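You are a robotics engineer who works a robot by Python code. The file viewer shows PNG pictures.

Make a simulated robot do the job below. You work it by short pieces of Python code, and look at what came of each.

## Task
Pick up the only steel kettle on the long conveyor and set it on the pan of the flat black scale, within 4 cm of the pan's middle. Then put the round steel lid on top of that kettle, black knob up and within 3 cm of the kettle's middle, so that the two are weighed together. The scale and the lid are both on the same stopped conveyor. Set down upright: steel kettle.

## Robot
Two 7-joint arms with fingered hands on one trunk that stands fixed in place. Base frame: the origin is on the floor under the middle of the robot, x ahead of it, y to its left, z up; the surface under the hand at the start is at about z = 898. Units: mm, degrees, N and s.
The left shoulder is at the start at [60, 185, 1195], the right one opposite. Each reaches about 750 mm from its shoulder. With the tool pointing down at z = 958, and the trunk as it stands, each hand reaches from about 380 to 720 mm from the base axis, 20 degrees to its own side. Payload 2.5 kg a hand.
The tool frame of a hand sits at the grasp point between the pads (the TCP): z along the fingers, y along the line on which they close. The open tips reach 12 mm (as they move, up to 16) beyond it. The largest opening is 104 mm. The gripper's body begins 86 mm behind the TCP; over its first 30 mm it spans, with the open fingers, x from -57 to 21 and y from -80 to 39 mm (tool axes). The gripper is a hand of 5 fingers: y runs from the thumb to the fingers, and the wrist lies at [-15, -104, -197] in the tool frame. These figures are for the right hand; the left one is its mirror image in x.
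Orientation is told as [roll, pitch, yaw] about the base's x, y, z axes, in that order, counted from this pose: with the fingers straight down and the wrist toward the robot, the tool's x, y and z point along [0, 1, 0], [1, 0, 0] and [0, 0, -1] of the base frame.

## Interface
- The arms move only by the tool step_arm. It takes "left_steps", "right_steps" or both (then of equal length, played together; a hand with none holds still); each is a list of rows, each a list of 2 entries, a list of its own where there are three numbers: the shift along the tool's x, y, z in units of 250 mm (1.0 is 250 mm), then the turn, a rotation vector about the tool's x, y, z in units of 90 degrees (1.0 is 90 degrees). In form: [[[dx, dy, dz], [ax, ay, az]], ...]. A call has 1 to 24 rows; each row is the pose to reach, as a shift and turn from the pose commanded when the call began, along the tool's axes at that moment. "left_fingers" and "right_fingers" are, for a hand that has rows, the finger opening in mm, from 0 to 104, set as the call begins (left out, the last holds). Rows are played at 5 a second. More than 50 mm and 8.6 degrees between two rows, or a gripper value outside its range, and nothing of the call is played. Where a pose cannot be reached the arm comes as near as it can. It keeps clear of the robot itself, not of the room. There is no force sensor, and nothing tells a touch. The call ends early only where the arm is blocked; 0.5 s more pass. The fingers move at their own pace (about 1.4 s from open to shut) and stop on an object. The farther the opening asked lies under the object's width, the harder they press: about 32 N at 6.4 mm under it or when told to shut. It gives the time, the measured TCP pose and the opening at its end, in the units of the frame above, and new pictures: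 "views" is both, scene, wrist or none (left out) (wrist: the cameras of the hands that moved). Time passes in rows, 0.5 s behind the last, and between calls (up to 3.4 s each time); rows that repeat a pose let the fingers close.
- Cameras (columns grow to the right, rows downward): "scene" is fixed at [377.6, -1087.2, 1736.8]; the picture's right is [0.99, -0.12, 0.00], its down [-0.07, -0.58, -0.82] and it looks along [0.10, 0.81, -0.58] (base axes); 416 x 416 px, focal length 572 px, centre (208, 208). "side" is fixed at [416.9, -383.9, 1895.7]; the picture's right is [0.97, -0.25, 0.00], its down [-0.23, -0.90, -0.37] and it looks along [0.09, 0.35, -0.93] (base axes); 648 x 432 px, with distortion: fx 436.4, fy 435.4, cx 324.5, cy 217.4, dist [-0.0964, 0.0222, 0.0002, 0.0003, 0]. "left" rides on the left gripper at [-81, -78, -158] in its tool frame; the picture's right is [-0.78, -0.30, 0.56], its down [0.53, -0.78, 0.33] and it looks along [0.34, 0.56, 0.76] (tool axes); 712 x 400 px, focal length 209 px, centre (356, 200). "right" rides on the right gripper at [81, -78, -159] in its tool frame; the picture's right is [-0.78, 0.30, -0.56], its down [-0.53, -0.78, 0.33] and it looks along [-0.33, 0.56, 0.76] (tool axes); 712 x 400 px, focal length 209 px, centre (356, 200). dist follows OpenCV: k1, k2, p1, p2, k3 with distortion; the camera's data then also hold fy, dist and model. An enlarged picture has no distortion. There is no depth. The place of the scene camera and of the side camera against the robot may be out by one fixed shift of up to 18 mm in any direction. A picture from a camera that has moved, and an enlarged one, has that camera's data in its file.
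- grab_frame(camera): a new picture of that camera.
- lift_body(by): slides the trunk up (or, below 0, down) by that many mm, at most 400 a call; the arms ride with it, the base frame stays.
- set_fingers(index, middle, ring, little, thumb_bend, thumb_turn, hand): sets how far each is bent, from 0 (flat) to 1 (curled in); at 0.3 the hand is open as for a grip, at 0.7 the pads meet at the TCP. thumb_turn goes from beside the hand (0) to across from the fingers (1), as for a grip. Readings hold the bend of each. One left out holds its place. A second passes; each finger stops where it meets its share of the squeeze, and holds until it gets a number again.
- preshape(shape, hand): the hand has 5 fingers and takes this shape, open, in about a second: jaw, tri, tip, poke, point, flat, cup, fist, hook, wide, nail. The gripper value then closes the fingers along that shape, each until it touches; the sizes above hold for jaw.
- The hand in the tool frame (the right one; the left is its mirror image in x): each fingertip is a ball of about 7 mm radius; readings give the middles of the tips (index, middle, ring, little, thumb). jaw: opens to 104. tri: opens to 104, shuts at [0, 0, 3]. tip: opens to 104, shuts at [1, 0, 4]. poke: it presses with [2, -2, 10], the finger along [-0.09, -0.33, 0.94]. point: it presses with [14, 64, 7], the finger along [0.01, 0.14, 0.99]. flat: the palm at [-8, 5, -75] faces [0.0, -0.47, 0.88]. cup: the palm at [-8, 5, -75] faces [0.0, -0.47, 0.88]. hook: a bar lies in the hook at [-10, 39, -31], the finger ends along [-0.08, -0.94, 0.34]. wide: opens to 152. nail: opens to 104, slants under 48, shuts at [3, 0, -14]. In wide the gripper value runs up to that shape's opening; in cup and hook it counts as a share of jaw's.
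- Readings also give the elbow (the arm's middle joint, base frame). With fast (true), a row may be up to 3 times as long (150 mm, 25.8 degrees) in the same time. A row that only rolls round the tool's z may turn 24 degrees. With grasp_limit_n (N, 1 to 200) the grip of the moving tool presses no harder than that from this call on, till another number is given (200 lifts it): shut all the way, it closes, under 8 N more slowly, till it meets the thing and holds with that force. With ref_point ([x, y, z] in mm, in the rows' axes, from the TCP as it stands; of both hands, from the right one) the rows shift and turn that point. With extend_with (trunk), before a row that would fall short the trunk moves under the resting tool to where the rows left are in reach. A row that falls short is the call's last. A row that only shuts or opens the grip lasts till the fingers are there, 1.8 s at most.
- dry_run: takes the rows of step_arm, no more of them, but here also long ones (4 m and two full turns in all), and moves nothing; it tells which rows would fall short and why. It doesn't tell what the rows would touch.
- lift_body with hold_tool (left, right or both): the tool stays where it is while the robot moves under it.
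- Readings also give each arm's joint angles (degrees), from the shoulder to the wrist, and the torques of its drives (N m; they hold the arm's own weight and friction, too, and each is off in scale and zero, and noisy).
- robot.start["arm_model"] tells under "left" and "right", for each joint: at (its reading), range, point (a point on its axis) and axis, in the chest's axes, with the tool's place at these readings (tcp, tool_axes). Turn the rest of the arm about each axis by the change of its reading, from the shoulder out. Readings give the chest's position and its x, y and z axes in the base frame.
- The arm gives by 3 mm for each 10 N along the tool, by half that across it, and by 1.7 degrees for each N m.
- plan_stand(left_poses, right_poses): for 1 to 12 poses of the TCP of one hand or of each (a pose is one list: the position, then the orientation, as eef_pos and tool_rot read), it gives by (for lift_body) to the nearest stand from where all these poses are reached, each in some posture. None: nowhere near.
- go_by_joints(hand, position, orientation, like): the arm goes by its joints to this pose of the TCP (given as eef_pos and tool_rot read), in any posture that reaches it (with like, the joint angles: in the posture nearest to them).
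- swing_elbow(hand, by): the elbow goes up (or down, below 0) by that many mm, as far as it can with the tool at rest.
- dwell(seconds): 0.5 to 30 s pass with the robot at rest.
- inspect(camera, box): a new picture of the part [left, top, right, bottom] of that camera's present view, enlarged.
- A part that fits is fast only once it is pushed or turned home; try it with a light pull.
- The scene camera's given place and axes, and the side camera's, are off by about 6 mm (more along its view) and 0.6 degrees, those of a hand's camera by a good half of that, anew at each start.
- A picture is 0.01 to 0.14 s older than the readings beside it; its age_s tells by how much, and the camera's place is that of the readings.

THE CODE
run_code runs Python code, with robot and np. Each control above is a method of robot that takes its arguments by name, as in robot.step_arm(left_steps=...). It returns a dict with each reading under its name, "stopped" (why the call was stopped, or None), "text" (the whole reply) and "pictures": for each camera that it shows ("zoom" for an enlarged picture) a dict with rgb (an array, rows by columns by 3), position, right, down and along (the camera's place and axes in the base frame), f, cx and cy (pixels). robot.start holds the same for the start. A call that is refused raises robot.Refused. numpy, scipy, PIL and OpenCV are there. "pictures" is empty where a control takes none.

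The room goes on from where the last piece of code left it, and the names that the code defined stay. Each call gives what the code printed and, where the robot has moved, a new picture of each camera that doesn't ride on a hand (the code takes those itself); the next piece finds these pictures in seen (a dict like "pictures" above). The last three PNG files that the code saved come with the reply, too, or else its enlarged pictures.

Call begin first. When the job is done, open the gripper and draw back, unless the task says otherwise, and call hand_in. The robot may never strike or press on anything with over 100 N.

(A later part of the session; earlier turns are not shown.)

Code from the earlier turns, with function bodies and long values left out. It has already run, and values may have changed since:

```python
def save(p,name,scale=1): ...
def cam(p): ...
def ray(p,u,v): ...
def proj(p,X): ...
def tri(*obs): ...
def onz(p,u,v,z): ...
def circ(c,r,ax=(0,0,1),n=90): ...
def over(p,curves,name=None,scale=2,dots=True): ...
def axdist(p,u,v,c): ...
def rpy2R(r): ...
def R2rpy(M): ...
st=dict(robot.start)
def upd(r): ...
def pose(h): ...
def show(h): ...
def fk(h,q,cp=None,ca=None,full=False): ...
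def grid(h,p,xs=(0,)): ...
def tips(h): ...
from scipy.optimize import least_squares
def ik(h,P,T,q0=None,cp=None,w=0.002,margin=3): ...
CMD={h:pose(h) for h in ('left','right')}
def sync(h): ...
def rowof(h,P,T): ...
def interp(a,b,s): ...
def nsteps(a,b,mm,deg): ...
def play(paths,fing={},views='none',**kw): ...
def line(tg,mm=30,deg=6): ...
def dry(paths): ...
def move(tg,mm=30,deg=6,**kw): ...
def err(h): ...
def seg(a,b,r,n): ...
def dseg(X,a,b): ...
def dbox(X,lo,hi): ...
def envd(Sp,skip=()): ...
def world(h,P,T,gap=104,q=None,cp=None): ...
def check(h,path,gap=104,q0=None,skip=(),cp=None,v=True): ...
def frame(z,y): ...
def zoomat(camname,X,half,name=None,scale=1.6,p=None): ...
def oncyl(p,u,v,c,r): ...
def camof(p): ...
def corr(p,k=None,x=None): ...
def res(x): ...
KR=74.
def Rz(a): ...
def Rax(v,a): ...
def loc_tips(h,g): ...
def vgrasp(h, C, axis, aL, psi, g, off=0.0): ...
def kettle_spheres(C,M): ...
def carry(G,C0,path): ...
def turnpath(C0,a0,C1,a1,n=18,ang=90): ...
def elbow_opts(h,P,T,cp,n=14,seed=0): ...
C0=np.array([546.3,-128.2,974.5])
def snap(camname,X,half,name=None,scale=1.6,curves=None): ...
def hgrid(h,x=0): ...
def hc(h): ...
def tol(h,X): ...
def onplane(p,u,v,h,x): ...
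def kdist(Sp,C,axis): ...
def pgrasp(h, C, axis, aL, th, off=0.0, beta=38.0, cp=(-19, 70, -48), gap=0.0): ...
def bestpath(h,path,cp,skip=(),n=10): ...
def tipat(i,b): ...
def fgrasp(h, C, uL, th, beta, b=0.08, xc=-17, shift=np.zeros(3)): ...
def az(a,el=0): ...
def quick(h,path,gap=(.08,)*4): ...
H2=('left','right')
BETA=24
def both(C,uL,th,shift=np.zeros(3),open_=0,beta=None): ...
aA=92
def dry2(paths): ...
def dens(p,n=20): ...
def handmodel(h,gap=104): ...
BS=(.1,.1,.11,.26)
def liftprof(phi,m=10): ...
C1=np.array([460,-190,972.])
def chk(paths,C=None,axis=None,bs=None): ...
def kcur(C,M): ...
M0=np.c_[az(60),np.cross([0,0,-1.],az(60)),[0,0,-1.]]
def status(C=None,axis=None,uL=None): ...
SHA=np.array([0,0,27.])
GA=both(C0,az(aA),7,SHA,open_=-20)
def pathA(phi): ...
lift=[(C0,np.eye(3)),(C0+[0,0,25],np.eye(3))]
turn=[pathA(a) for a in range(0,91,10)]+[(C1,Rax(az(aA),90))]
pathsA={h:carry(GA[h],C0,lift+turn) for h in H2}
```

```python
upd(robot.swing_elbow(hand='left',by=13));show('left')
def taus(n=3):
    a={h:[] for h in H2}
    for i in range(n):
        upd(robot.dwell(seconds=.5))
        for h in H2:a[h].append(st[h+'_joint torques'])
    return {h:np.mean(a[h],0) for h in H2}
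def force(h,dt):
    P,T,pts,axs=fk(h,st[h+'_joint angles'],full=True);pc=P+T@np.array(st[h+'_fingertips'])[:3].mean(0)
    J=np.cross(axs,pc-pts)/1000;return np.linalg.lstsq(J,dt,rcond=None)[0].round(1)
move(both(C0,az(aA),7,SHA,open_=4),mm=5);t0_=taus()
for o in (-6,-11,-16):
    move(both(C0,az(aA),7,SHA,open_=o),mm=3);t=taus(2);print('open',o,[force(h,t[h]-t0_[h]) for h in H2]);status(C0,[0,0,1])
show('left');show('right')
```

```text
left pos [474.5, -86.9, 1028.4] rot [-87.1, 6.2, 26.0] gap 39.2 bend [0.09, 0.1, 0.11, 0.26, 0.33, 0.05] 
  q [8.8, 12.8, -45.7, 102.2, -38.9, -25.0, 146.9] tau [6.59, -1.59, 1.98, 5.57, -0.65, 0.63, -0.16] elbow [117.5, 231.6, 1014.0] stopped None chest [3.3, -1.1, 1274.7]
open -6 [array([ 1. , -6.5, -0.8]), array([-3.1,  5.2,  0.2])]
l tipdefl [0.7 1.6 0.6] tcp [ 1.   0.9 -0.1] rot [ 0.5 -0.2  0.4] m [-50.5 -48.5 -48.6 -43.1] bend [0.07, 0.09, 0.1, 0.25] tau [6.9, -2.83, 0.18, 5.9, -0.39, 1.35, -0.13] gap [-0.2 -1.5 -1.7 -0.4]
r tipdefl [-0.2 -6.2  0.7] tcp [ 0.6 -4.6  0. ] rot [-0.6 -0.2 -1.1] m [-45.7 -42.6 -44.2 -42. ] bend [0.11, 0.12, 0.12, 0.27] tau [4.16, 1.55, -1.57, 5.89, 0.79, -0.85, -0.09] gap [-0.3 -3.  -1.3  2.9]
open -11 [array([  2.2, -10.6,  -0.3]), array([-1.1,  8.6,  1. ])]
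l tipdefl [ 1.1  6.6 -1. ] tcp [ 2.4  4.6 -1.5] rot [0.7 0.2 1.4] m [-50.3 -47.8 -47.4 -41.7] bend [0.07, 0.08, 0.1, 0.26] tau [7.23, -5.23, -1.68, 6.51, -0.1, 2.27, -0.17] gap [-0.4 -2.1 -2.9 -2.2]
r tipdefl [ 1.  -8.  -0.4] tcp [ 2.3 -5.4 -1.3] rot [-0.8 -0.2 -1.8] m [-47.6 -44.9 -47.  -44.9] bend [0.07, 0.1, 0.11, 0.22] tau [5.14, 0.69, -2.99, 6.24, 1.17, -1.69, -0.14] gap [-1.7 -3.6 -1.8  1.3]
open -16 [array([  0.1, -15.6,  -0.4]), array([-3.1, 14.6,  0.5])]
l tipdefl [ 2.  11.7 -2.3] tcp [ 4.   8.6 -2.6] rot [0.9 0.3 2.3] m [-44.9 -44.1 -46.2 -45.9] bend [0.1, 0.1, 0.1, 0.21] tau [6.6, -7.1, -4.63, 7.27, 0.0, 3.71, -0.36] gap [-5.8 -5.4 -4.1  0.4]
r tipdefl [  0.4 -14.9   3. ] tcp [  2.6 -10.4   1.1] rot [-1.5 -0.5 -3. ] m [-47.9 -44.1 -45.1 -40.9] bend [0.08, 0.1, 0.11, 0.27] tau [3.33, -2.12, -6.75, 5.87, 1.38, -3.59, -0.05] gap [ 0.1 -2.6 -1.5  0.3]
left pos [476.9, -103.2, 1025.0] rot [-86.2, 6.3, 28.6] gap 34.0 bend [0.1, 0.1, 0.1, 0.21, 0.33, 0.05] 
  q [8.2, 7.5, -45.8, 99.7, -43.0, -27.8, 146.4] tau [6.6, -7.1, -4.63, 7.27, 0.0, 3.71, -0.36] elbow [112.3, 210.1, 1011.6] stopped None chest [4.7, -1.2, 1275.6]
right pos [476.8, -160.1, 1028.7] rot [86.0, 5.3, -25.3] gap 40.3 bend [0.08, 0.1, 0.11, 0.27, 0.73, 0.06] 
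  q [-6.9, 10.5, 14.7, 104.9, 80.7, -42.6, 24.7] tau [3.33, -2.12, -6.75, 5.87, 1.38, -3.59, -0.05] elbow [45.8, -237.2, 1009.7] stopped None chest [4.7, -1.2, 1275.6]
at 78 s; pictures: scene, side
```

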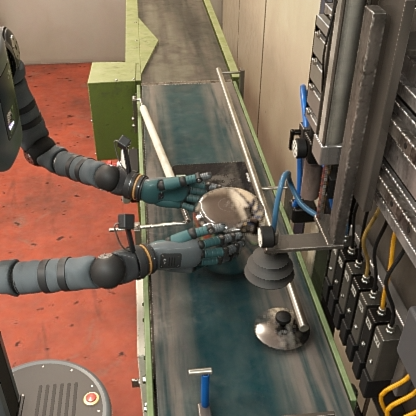

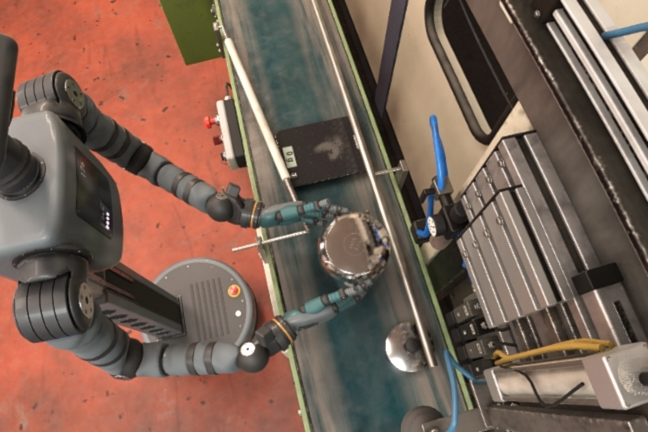

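```python
for o in (-21,-26):
    move(both(C0,az(aA),7,SHA,open_=o),mm=3);t=taus(2);print('open',o,[force(h,t[h]-t0_[h]) for h in H2]);status(C0,[0,0,1])
tg_=t;GA=both(C0,az(aA),7,SHA,open_=-26)
a=snap('side',C0,65,'a.png',1.6,kcur(C0,M0))
move({h:(GA[h][0]+[0,0,16],GA[h][1]) for h in H2},mm=3)
t=taus(3);print('lift',[force(h,t[h]-t0_[h]) for h in H2]);status(C0,[0,0,1])
b=snap('scene',C0,65,'b.png',2,kcur(C0+[0,0,14],M0));c_=snap('right',C0,90,'c.png',1.6,kcur(C0+[0,0,14],M0))
```

```text
open -21 [array([ -0.2, -19.9,  -0.5]), array([-3.1, 15.5,  1.5])]
l tipdefl [ 2.8 15.8 -1.5] tcp [ 5.6 11.8 -2.4] rot [1.2 0.2 2.9] m [-49.6 -48.3 -50.1 -47.3] bend [0.07, 0.08, 0.09, 0.2] tau [6.74, -8.42, -5.82, 8.12, 0.15, 4.41, -0.35] gap [-1.9 -1.9 -1.  -0.2]
r tipdefl [ -0.5 -17.9  -0.7] tcp [  2.2 -13.2  -1.4] rot [-1.2  0.2 -3.3] m [-49.3 -44.6 -45.4 -42.7] bend [0.09, 0.09, 0.11, 0.25] tau [4.56, -1.07, -7.01, 7.95, 1.69, -3.75, -0.28] gap [-0.3 -3.8 -3.5 -0.5]
open -26 [array([  0.1, -23.7,   1.5]), array([-1.6, 21. , -1.7])]
l tipdefl [ 2.3 20.4 -1.1] tcp [ 6.1 14.8 -3.1] rot [2.1 0.1 3.7] m [-58.4 -48.2 -48.7 -45.4] bend [0.01, 0.08, 0.09, 0.2] tau [5.62, -11.08, -8.48, 7.43, 0.93, 5.27, -0.01] gap [ 6.2 -2.5 -2.8 -2.4]
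r tipdefl [ -0.7 -19.9   0.5] tcp [  2.5 -14.2  -1.4] rot [-1.8 -0.3 -4. ] m [-48.3 -45.4 -47.9 -45. ] bend [0.1, 0.1, 0.09, 0.23] tau [4.94, -2.57, -8.43, 7.67, 1.72, -4.3, -0.27] gap [-4.4 -6.2 -4.  -1.8]
lift [array([  0.8, -24.1,   3.1]), array([-1.6, 20.5,  1. ])]
l tipdefl [ 2.4 20.8 -4.2] tcp [ 6.4 15.4 -5.1] rot [1.9 0.8 3.7] m [-58.  -46.  -46.9 -46.2] bend [0.01, 0.09, 0.1, 0.22] tau [7.85, -11.69, -7.07, 9.16, 0.52, 5.78, -0.12] gap [ 6.3 -4.3 -4.1 -0.9]
r tipdefl [ -0.1 -21.4  -0.1] tcp [  3.3 -15.4  -1.8] rot [-1.9 -0.1 -4.2] m [-47.2 -44.4 -46.6 -43.6] bend [0.12, 0.1, 0.1, 0.26] tau [4.75, -2.24, -8.84, 8.3, 2.19, -4.08, -0.1] gap [-4.1 -5.7 -3.8 -0.7]
at 86 s; pictures: scene, side, a.png, b.png, c.png
```

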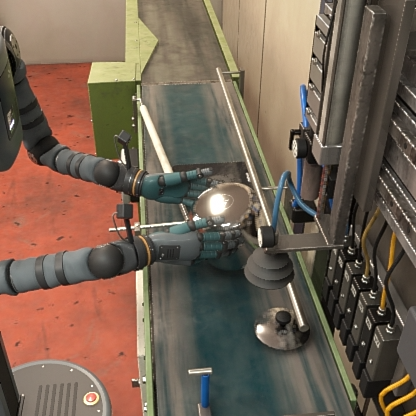

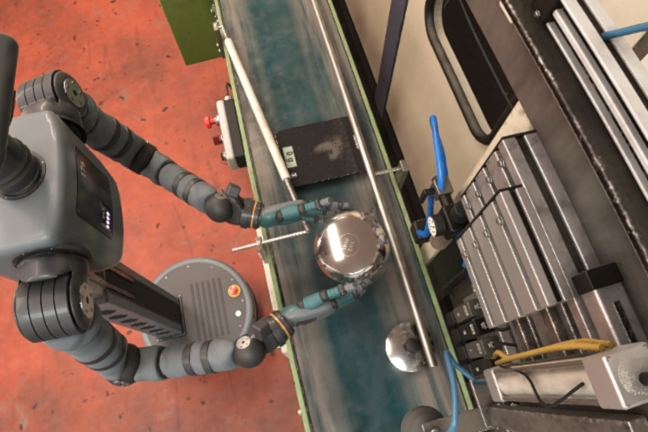

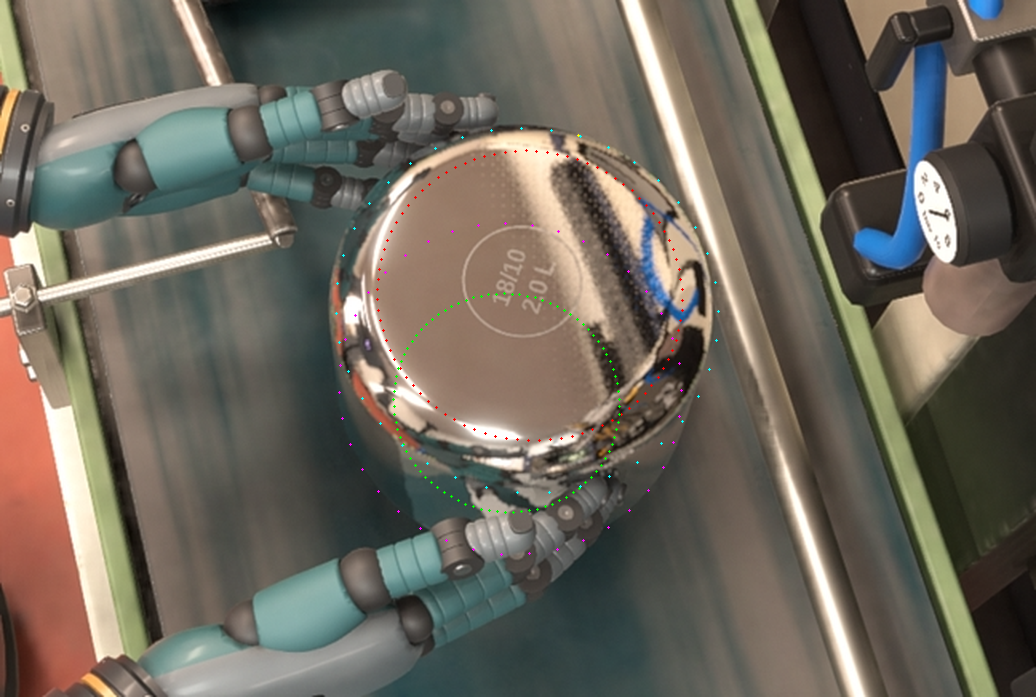

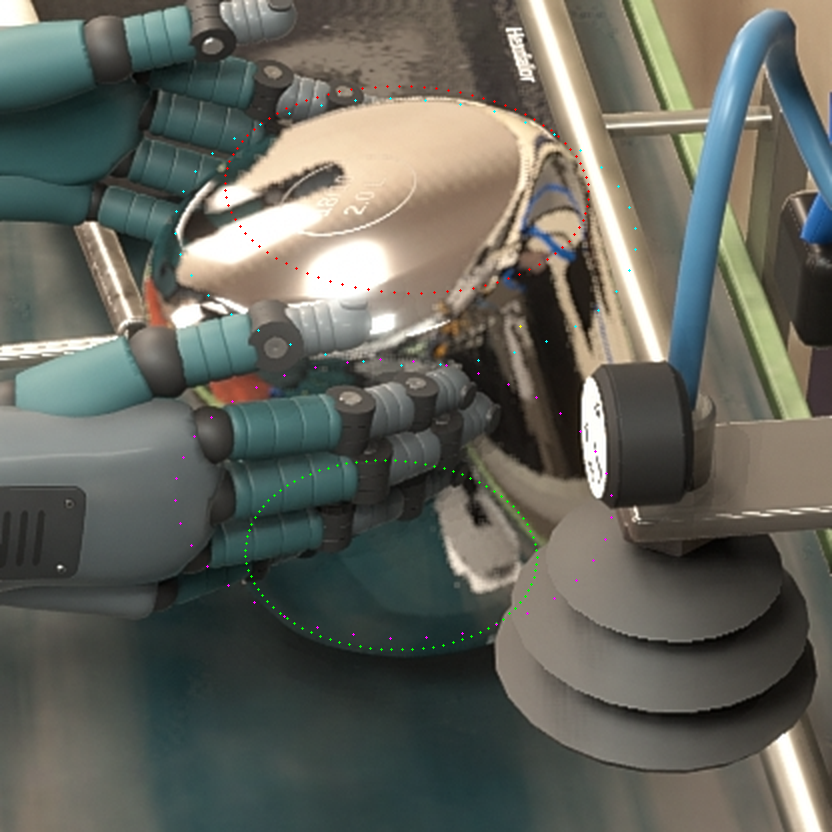

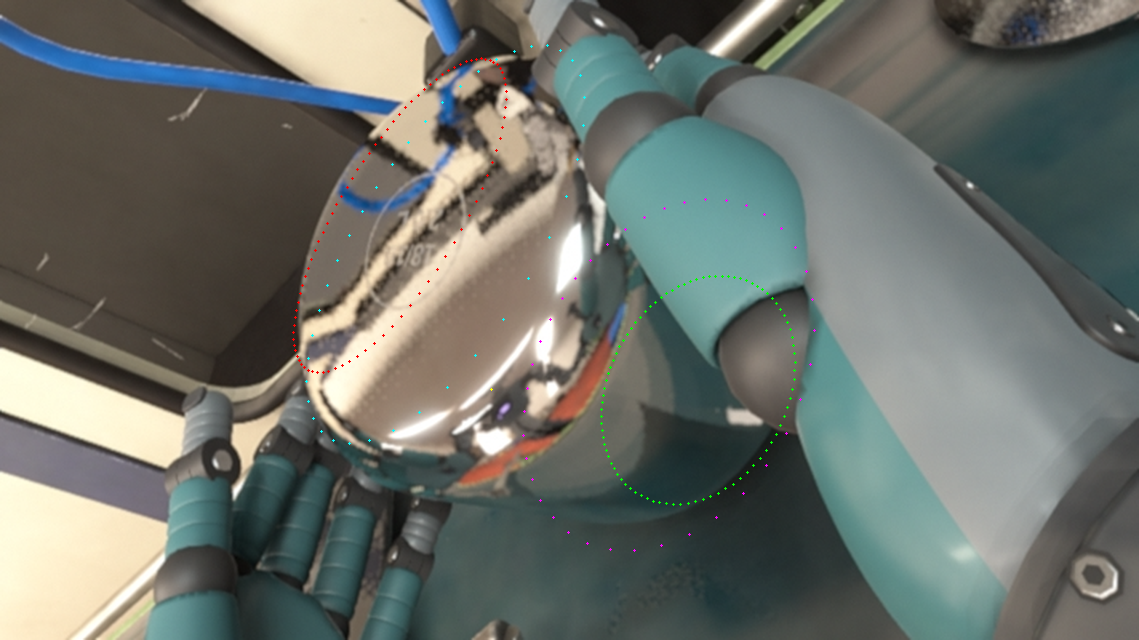

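```python
Ck=C0+[0,0,14]
s1=snap('side',Ck,65,'a.png',2);s2=snap('left',Ck,90,'b.png',1.6);s3=snap('scene',Ck,65,'c.png',2)
for h in H2:print(h,tips(h).round(1).tolist())
```

```text
left [[549.5, -41.0, 1033.6], [553.7, -51.9, 1012.6], [542.5, -51.4, 993.2], [514.4, -54.7, 984.2], [510.1, -37.5, 1076.1]]
right [[547.2, -205.1, 1038.1], [555.0, -203.0, 1025.7], [544.3, -205.4, 1007.2], [514.3, -201.8, 990.0], [511.8, -221.7, 1080.4]]
at 86 s; pictures: a.png, b.png, c.png
```

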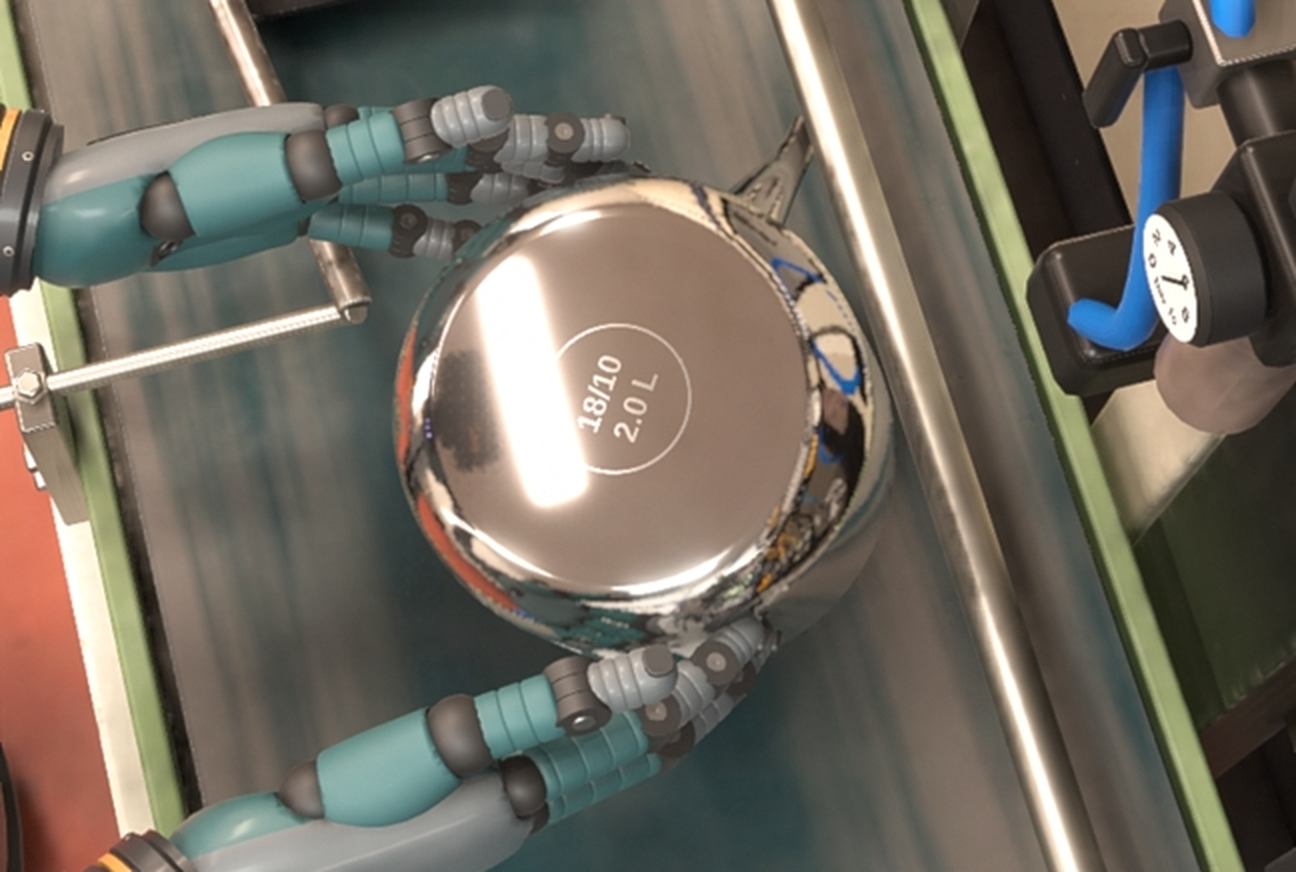

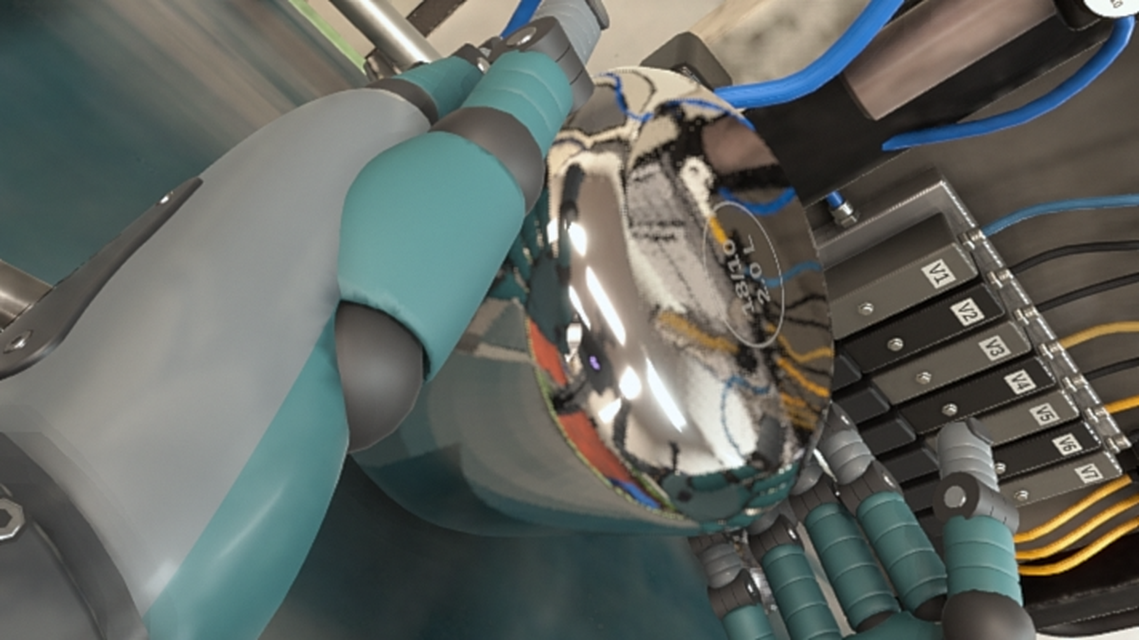

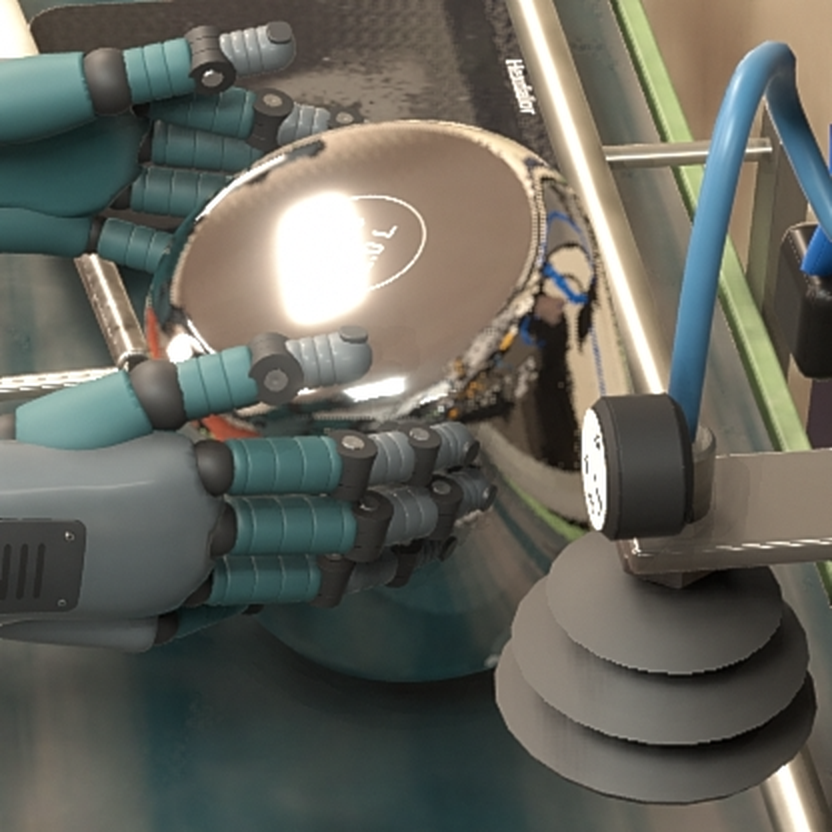

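```python
def fitcircle(obs,C,n,r,fixr=True):
    def mk(x):
        nn=np.array(n,float)/np.linalg.norm(n);a=np.cross(nn,[.3,.9,.1]);a/=np.linalg.norm(a);b=np.cross(nn,a);m=nn+a*x[3]+b*x[4];return x[:3],m/np.linalg.norm(m),(r if fixr else x[5])
    def rs(x):
        c,m,rr=mk(x);cv=circ(c,rr,m,721);out=[]
        for p,s,pts in obs:
            q=proj(p,cv);k=np.linalg.norm(c-np.array(p['position']))/p['f']
            for u,v in pts:
                w=np.array([u/s,v/s])-q[:-1];t=np.diff(q,axis=0);i=np.argmin((w**2).sum(1));out.append((w[i,0]*t[i,1]-w[i,1]*t[i,0])/np.linalg.norm(t[i])*k)
        return np.r_[out,0 if fixr else (x[5]-r)*.01]
    s=least_squares(rs,np.r_[C,0,0,r],diff_step=None,x_scale=[1,1,1,.02,.02,1]);c,m,rr=mk(s.x);return c.round(1),m.round(3),round(float(rr),1),np.abs(s.fun).max().round(1)
print(fitcircle([(s1,2,[(615,323),(690,398),(615,473),(668,345),(668,452),(560,347)]),(s2,1.6,[(722,202),(765,346),(704,245),(783,310),(768,248),(720,300)]),(s3,2,[(385,196),(425,235),(410,268),(372,286)])],[532,-135,1062],[-.25,-.1,1],22,False))
for h in H2:print(st[h+'_fingertips'])
upd(robot.dwell(seconds=2));status()
for h in H2:print(st[h+'_fingertips'])
s1b=snap('side',Ck,65,'a.png',2);s3b=snap('scene',Ck,65,'c.png',2);s2b=snap('right',Ck,90,'b.png',1.6)
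```

```text
(array([ 529.3, -132.9, 1060.1]), array([-0.172, -0.083,  0.982]), 22.8, np.float64(0.6))
[[-3.3, 93.3, -21.9], [16.7, 93.7, -8.6], [37.4, 86.4, -12.9], [50.1, 61.6, -23.1], [-40.0, 56.5, -47.9]]
[[3.4, 85.0, -13.8], [-7.9, 92.2, -7.5], [-27.6, 85.5, -12.9], [-48.2, 58.9, -21.5], [40.6, 56.8, -47.5]]
l tipdefl [ 4.  20.4 -6.2] tcp [ 7.7 15.2 -7.3] rot [2.1 0.8 3.5] m [-58.  -46.2 -47.8 -46.8] bend [0.01, 0.09, 0.1, 0.23] tau [8.88, -11.27, -7.18, 9.66, 0.58, 5.77, -0.13]
r tipdefl [ -0.6 -20.8   1.6] tcp [  2.7 -15.   -0.1] rot [-1.8 -0.2 -4.1] m [-46.1 -44.5 -47.2 -42.3] bend [0.12, 0.1, 0.1, 0.26] tau [4.65, -2.23, -8.78, 7.7, 2.11, -4.09, -0.16]
[[-3.3, 93.3, -21.9], [13.1, 93.2, -9.1], [33.5, 87.5, -13.4], [51.3, 61.6, -23.8], [-40.0, 56.5, -47.9]]
[[2.9, 84.4, -12.9], [-8.7, 92.0, -7.7], [-27.5, 86.3, -13.2], [-48.8, 58.4, -20.3], [40.6, 56.8, -47.5]]
at 89 s; pictures: scene, side, a.png, c.png, b.png
```

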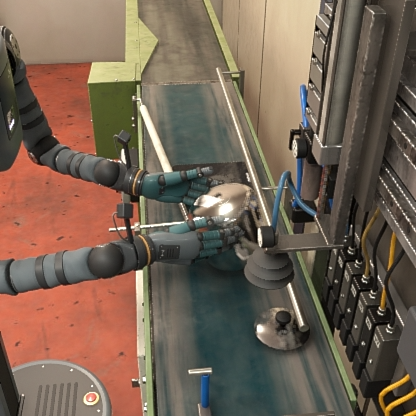

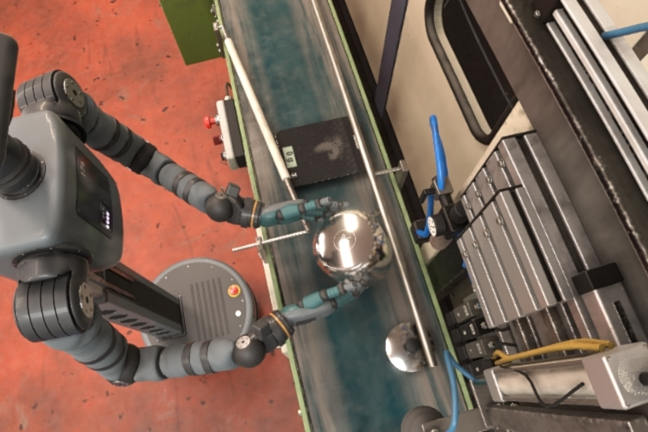

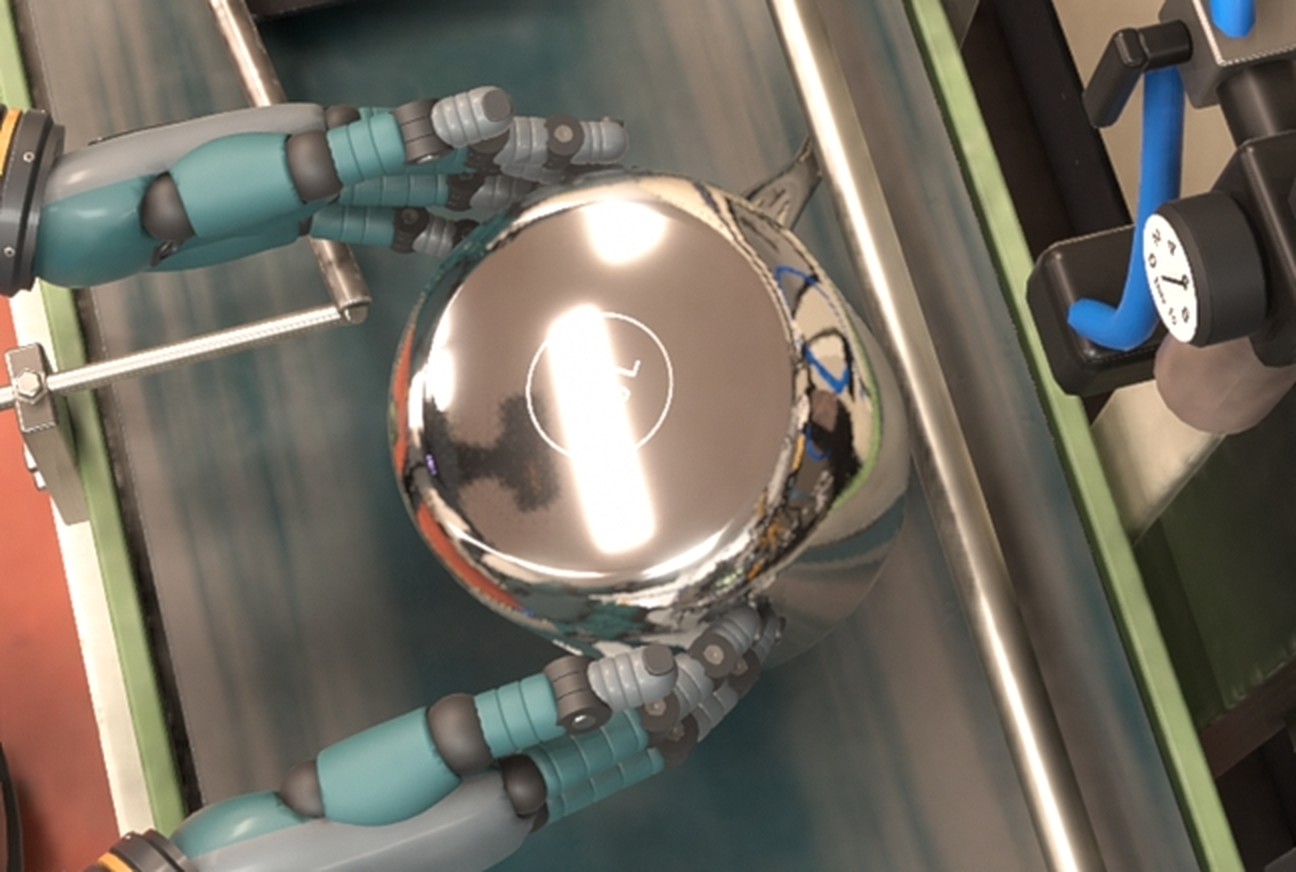

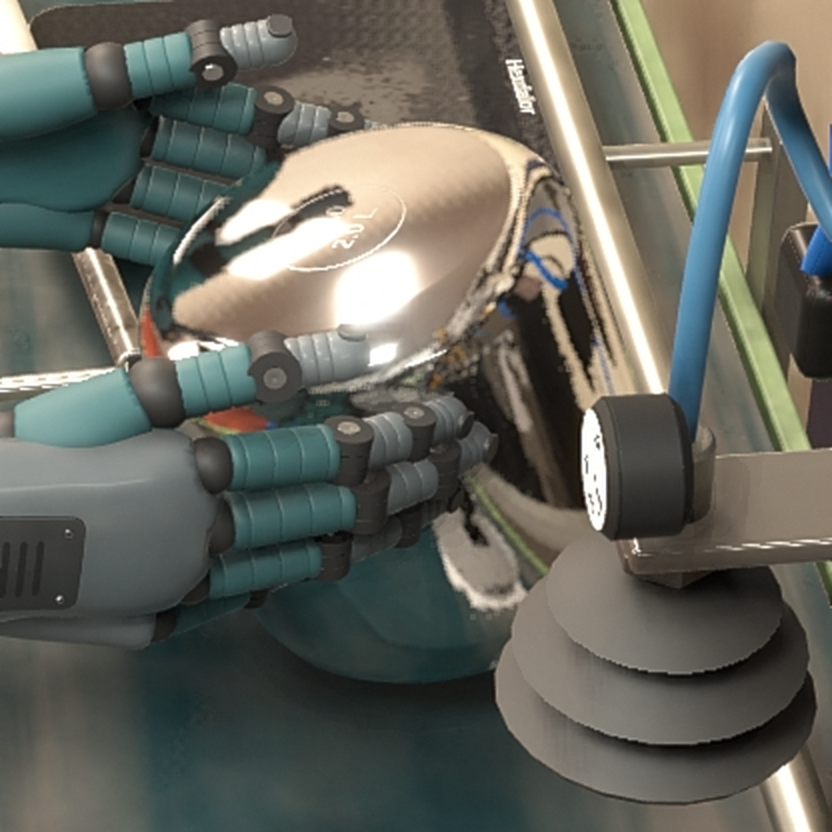

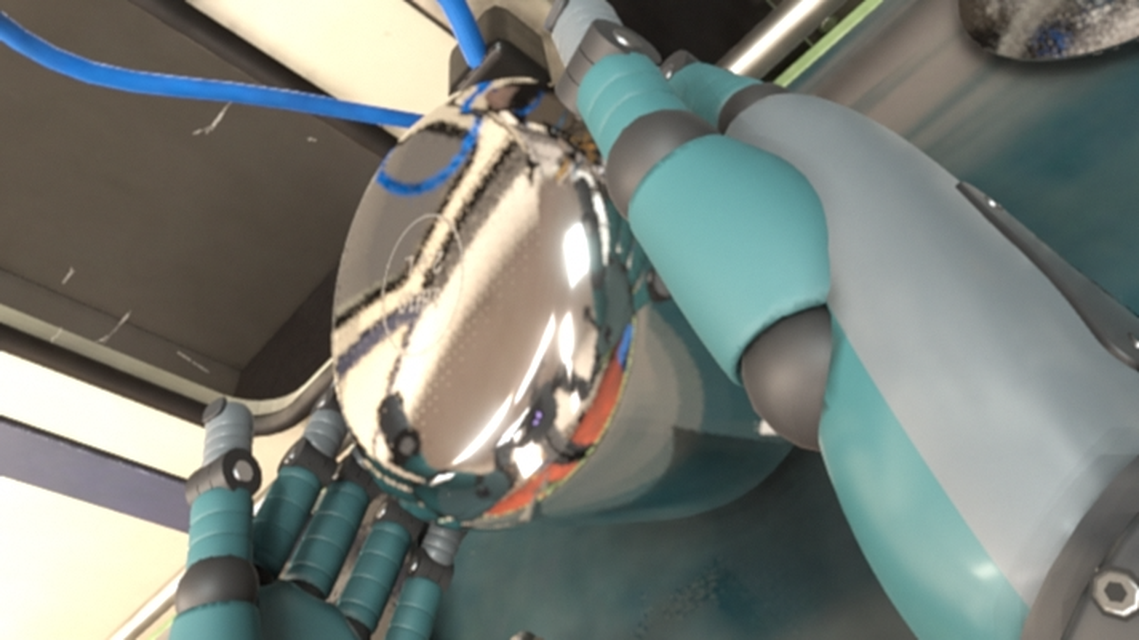

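```python
move(GA,mm=2);status()
move(both(C0,az(aA),7,SHA,open_=-8),mm=1.5);status()
move(both(C0,az(aA),7,SHA,open_=6),mm=1);status()
move(both(C0,az(aA),7,SHA,open_=22),mm=4);status()
s1=snap('side',C0,65,'a.png',2,kcur(C0,M0));s3=snap('scene',C0,65,'c.png',2,kcur(C0,M0))
```

```text
l tipdefl [ 3.8 19.7  6.8] tcp [ 6.7 14.6  2.6] rot [ 2.3 -1.5  3.4] m [-58.2 -46.5 -48.6 -47.8] bend [0.01, 0.09, 0.09, 0.22] tau [1.2, -8.5, -10.06, 2.89, 2.25, 4.12, 0.3]
r tipdefl [  1.  -20.5   8.8] tcp [  3.6 -14.5   4.5] rot [-2.4 -1.8 -3.9] m [-48.8 -45.2 -47.3 -42.6] bend [0.1, 0.09, 0.1, 0.27] tau [0.61, -3.15, -9.32, 4.35, 1.11, -5.5, 0.32]
l tipdefl [ 2.2  5.1 -1.1] tcp [ 2.9  3.6 -2.2] rot [ 0.8 -0.2  1. ] m [-58.7 -39.1 -41.3 -45.8] bend [0.01, 0.13, 0.14, 0.23] tau [6.57, -4.41, -1.33, 7.16, -0.36, 2.16, -0.2]
r tipdefl [ 1.1 -6.3 -0.6] tcp [ 2.1 -4.5 -0.9] rot [-0.6  0.2 -1.2] m [-50.  -48.3 -49.5 -42.7] bend [0.1, 0.08, 0.08, 0.26] tau [4.27, 1.82, -1.97, 6.33, 0.83, -1.1, -0.24]
l tipdefl [ 0.3 -0.8 -0.7] tcp [ 0.1 -0.7 -0.9] rot [ 0.2 -0.  -0.2] m [-58.4 -40.5 -46.1 -45.8] bend [0.01, 0.13, 0.11, 0.23] tau [7.11, -1.27, 1.91, 6.07, -0.6, 0.47, -0.23]
r tipdefl [ 1.3 -1.3 -0.4] tcp [ 1.4 -1.1 -0.6] rot [-0.3  0.  -0. ] m [-45.5 -44.5 -46.5 -42.7] bend [0.13, 0.1, 0.11, 0.26] tau [4.46, 3.7, 1.16, 5.23, 0.52, 0.38, -0.17]
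l tipdefl [ 1.3 -1.8  0.1] tcp [ 1.2 -1.6  0. ] rot [ 0.1  0.1 -0.2] m [-58.4 -40.5 -46.1 -45.8] bend [0.01, 0.13, 0.11, 0.23] tau [6.76, -1.02, 2.15, 5.92, -0.76, 0.49, -0.18]
r tipdefl [ 1.5 -0.6 -1. ] tcp [ 1.6 -0.3 -1.2] rot [-0.3  0.  -0.1] m [-45.5 -44.5 -46.5 -42.7] bend [0.13, 0.1, 0.11, 0.26] tau [5.12, 4.48, 1.27, 5.37, 0.5, 0.38, -0.17]
at 99 s; pictures: scene, side, a.png, c.png
```

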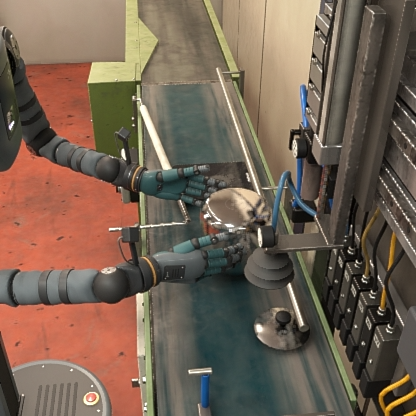

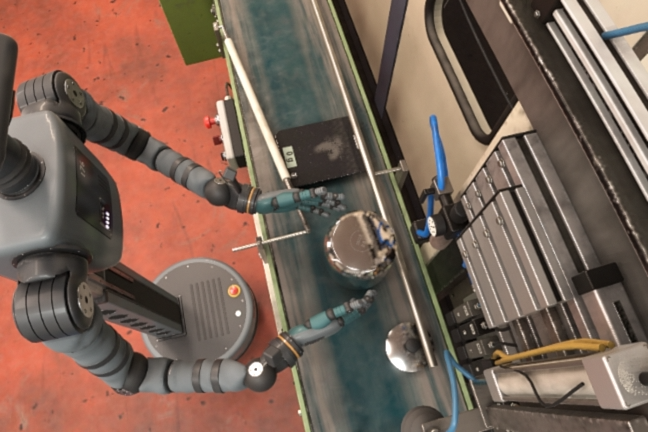

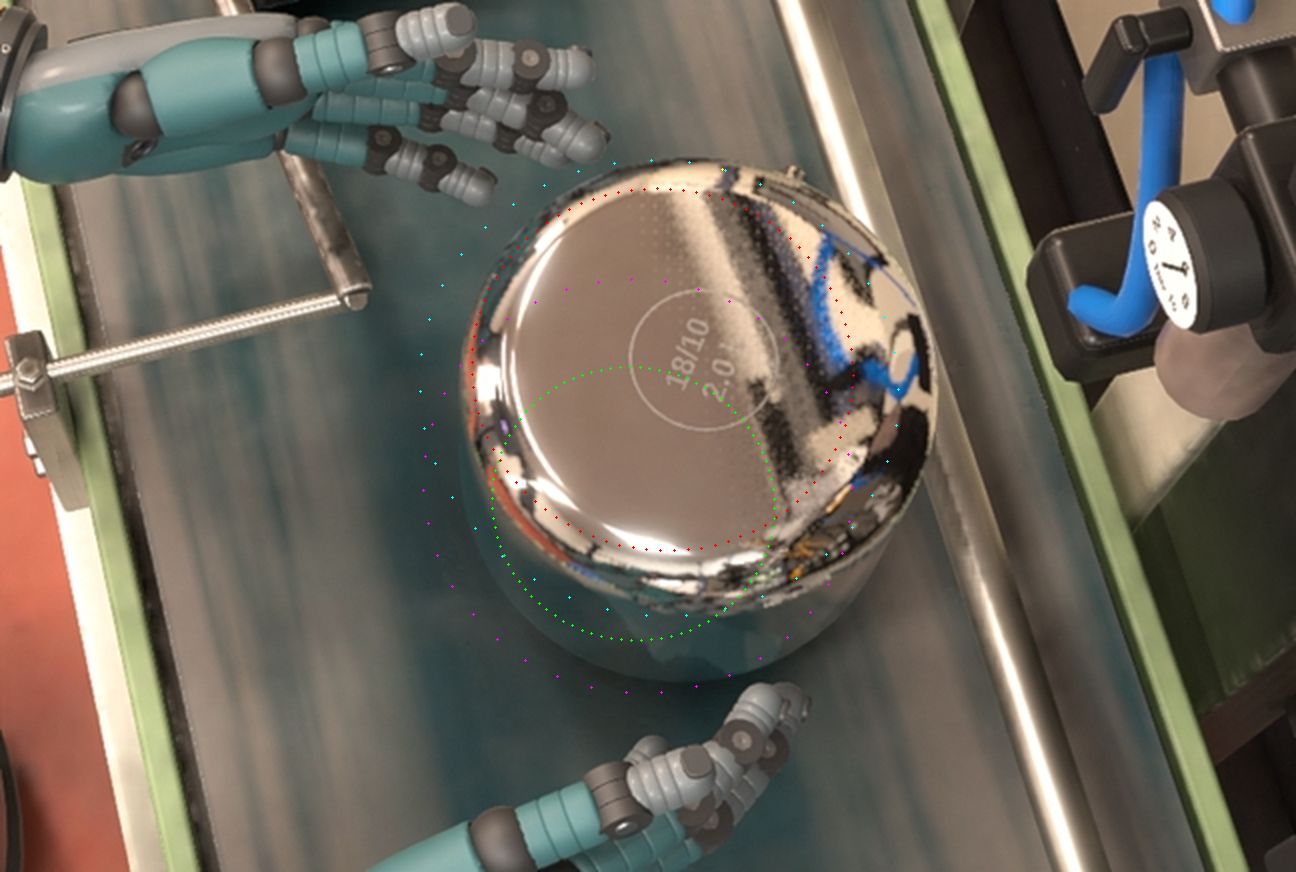

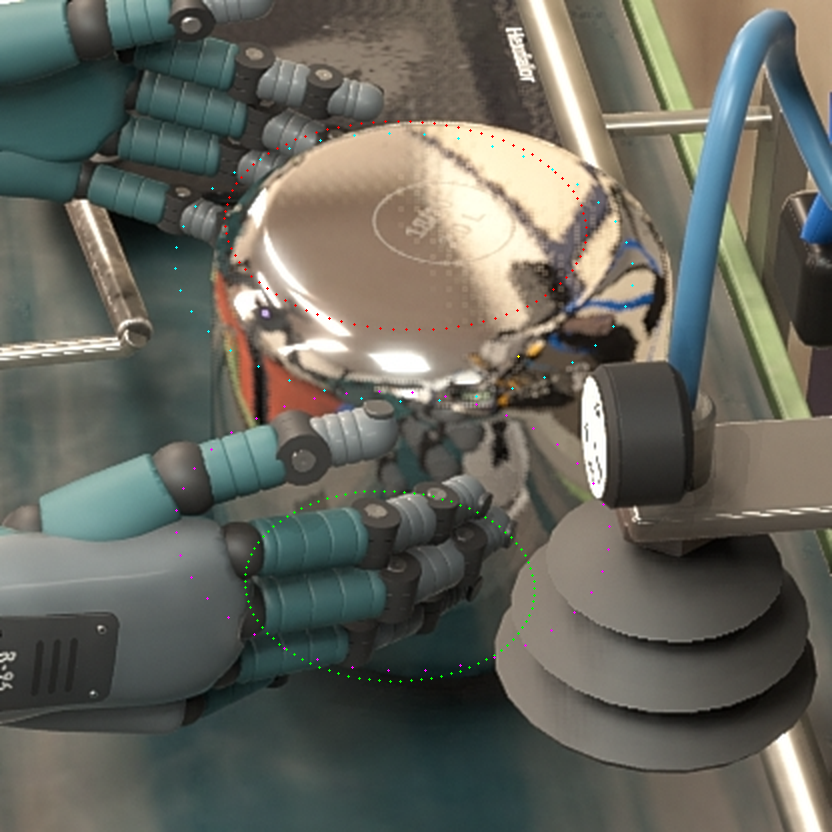

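```python
print(onz(s1,703/2,360/2,1051),onz(s3,444/2,222/2,1051),tri((s1,703/2,360/2),(s3,444/2,222/2)),onz(s1,795/2,171/2,908))
C0=np.array([558.,-128.7,974.5]);sp=onz(s1,795/2,171/2,908);aS=np.degrees(np.arctan2(sp[1]-C0[1],sp[0]-C0[0]));print(aS)
def Minv(aS):return np.c_[az(aS),np.cross([0,0,-1.],az(aS)),[0,0,-1.]]
M0=Minv(aS)
for h in H2:upd(robot.preshape(shape='flat',hand=h))
upd(robot.dwell(seconds=1))
for h in H2:print(st[h+'_bend'],st[h+'_fingertips'])
def pad(h,C,uL,th,beta,s=42,xc=-19,shift=np.zeros(3),open_=0):
    f0=np.cross(uL,[0,0,1.]);f0/=np.linalg.norm(f0);up=np.cross(f0,uL);u=uL if h=='left' else -uL
    f=f0*np.cos(np.radians(th))-up*np.sin(np.radians(th));bt=np.radians(beta)
    T=frame(f*np.sin(bt)-u*np.cos(bt),f*np.cos(bt)+u*np.sin(bt));b=np.radians(38);m=-70.5
    p=np.array([xc,s*np.cos(b)-m*np.sin(b),s*np.sin(b)+m*np.cos(b)])
    if h=='left':p[0]*=-1
    return C+shift+u*(KR+open_)-T@p,T
def pads(C,uL,th,beta=34,**k):return {h:pad(h,C,uL,th,beta,**k) for h in H2}
BS=(0,0,0,0);BETA=38
for o in (20,0,-20):
    G=pads(C0,az(92),10,34,shift=np.array([0,0,28.]),open_=o)
    print(o,[(quick(h,[G[h]],BS)[0],kdist(world(h,*G[h],BS),C0,np.array([0,0,-1.])).min().round(1)) for h in H2])
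pa=line(pads(C0,az(92),10,34,shift=np.array([0,0,28.]),open_=15),mm=10,deg=3);chk(pa,C0,[0,0,-1]);dry2(pa)
```

```text
[ 558.7 -129.6 1051. ] [ 558.7 -129.6 1051. ] (array([ 558.7, -129.6, 1051. ]), [0.0, 0.0]) [635.7 -24.6 908. ]
53.26242493532979
[0.0, 0.0, 0.01, 0.0, 0.32, 0.0] [[-12.2, 95.4, -22.0], [11.1, 105.8, -20.3], [32.6, 94.6, -19.7], [55.2, 76.4, -35.9], [-40.0, 56.5, -47.9]]
[0.0, 0.01, 0.0, 0.03, 0.7, 0.0] [[11.9, 95.8, -24.8], [-10.3, 106.4, -19.6], [-32.9, 96.0, -24.3], [-55.0, 72.8, -32.6], [40.6, 56.8, -47.5]]
20 [((23, 'nearrail'), np.float64(17.8)), ((52, 'farrail'), np.float64(17.8))]
0 [((23, 'nearrail'), np.float64(-2.1)), ((53, 'farrail'), np.float64(-2.1))]
-20 [((25, 'nearrail'), np.float64(-22.0)), ((53, 'farrail'), np.float64(-22.0))]
left ikerr 0.0 q [ 13.  -0. -45.  92. -45. -36. 147.] [('nearrail', 17), ('rod', 32), ('post', 42), ('farrail', 58)]
   kettle 12.8
right ikerr 0.0 q [ -2.  10.   9. 104.  62. -36.  43.] [('farrail', 52), ('belt', 60), ('lid', 70), ('reg', 71)]
   kettle 12.8
every row is in reach
at 102 s; pictures: scene, side
```

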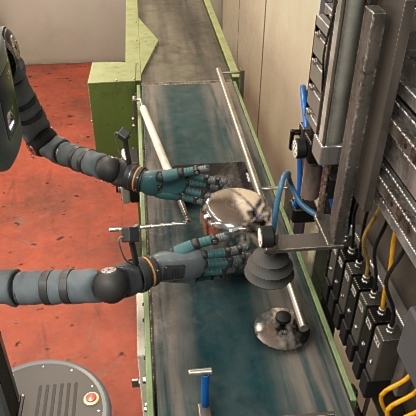

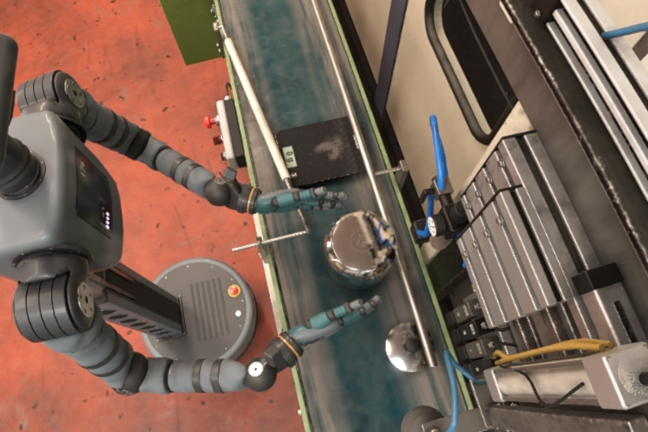

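```python
C0=np.array([558.7,-129.6,974.5]);SHA=np.array([0,0,26.])
play(pa)
def gA(o):return pads(C0,az(92),10,34,shift=SHA,open_=o)
move(gA(5),mm=4);t0_=taus()
def status(C=None,axis=None):
    for h in H2:
        P,T=pose(h);Pc,Tc=CMD[h];ft=np.array(st[h+'_fingertips'])[:4];pc=np.array([19 if h=='left' else -19,76,-30])
        d=(P+T@pc)-(Pc+Tc@pc);m=-ft[:,1]*np.sin(np.radians(BETA))+ft[:,2]*np.cos(np.radians(BETA))
        print(f" {h[0]} defl {d.round(1)} rot {err(h)[1]} m {m.round(1)} x {ft[:,0]} bend {st[h+'_bend'][:5]}")
def force(h,dt):
    P,T,pts,axs=fk(h,st[h+'_joint angles'],full=True);pc=P+T@np.array([19 if h=='left' else -19,76,-30])
    J=np.cross(axs,pc-pts)/1000;return np.linalg.lstsq(J,dt,rcond=None)[0].round(1)
status()
for o in (-4,-12,-20):
    move(gA(o),mm=2);t=taus(2);print('open',o,[force(h,t[h]-t0_[h]) for h in H2]);status()
for i in range(3):upd(robot.dwell(seconds=.7));status()
s1=snap('side',C0,65,'a.png',2,kcur(C0,M0));s3=snap('scene',C0,65,'c.png',2,kcur(C0,M0))
```

```text
l defl [ 1.  -1.  -1.1] rot [-0.3 -0.  -0.2] m [-76.1 -81.1 -73.8 -75.3] x [-12.2  11.1  32.6  55.2] bend [0.0, 0.0, 0.01, 0.0, 0.32]
 r defl [0.6 1.3 1.1] rot [-0.2  0.2  0.2] m [-78.5 -81.  -78.3 -71.6] x [ 11.9 -10.3 -32.9 -54.2] bend [0.0, 0.01, 0.0, 0.02, 0.7]
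open -4 [array([-0.3, -2.1,  0.5]), array([-4.3,  2.9,  1. ])]
 l defl [ 1.5  1.1 -2.7] rot [0.3 0.  0.1] m [-78.8 -81.1 -79.8 -75.5] x [-12.6  11.1  32.9  54.9] bend [0.0, 0.0, 0.0, 0.0, 0.32]
 r defl [ 0.2 -2.6  1.5] rot [-0.5 -0.1 -0.3] m [-78.5 -81.  -76.1 -75.5] x [ 11.9 -10.3 -31.8 -55.3] bend [0.0, 0.01, 0.0, 0.0, 0.7]
open -12 [array([  1.4, -10.2,  -0.7]), array([-2.1,  8.9,  1.1])]
 l defl [ 1.4  6.8 -1.5] rot [ 0.9 -0.1  0.8] m [-77.6 -81.1 -78.7 -76.2] x [-11.3  11.1  32.5  54.9] bend [0.01, 0.0, 0.01, 0.0, 0.32]
 r defl [-0.2 -7.9  0.6] rot [-1.3  0.  -0.9] m [-80.  -81.2 -78.9 -77.1] x [ 11.9 -11.2 -32.5 -55.8] bend [0.0, 0.01, 0.0, 0.0, 0.7]
open -20 [array([  1. , -18.8,  -0.1]), array([-0.5, 18.9,  1.4])]
 l defl [ 0.7 14.6 -1.9] rot [ 1.9 -0.   2.1] m [-78.  -81.7 -78.6 -75.9] x [-12.8  11.   33.2  54.9] bend [0.0, 0.0, 0.0, 0.0, 0.32]
 r defl [  0.7 -15.3   1.6] rot [-2.2 -0.  -1.9] m [-78.8 -81.2 -78.5 -76. ] x [ 11.8 -11.2 -32.  -55.1] bend [0.0, 0.0, 0.0, 0.0, 0.7]
 l defl [ 0.8 15.  -2.2] rot [2. 0. 2.] m [-77.2 -80.3 -78.6 -75.9] x [-12.   11.7  33.2  54.9] bend [0.01, 0.0, 0.0, 0.0, 0.32]
 r defl [  0.7 -15.8   2. ] rot [-2.4 -0.1 -1.9] m [-77.2 -81.2 -77.6 -76. ] x [ 12.1 -11.2 -32.7 -55.1] bend [0.01, 0.0, 0.01, 0.0, 0.7]
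 l defl [ 1.4 15.  -1.5] rot [2.  0.1 2. ] m [-77.2 -80.3 -78.6 -75.9] x [-12.   11.7  33.2  54.9] bend [0.01, 0.0, 0.0, 0.0, 0.32]
 r defl [  0.  -17.2   2. ] rot [-2.3 -0.1 -2. ] m [-78.3 -81.2 -79.1 -76.1] x [ 11.4 -11.2 -32.8 -55.1] bend [0.01, 0.0, 0.0, 0.0, 0.7]
 l defl [ 1.5 15.2 -1.6] rot [2. 0. 2.] m [-80.5 -80.3 -78.6 -75.9] x [-12.2  11.7  33.2  54.9] bend [0.0, 0.0, 0.0, 0.0, 0.32]
 r defl [ -1.1 -17.7   1.5] rot [-2.5 -0.1 -2.2] m [-77.2 -81.2 -78.6 -73.1] x [ 10.8 -11.2 -31.6 -55.2] bend [0.01, 0.0, 0.0, 0.02, 0.7]
at 116 s; pictures: scene, side, a.png, c.png
```

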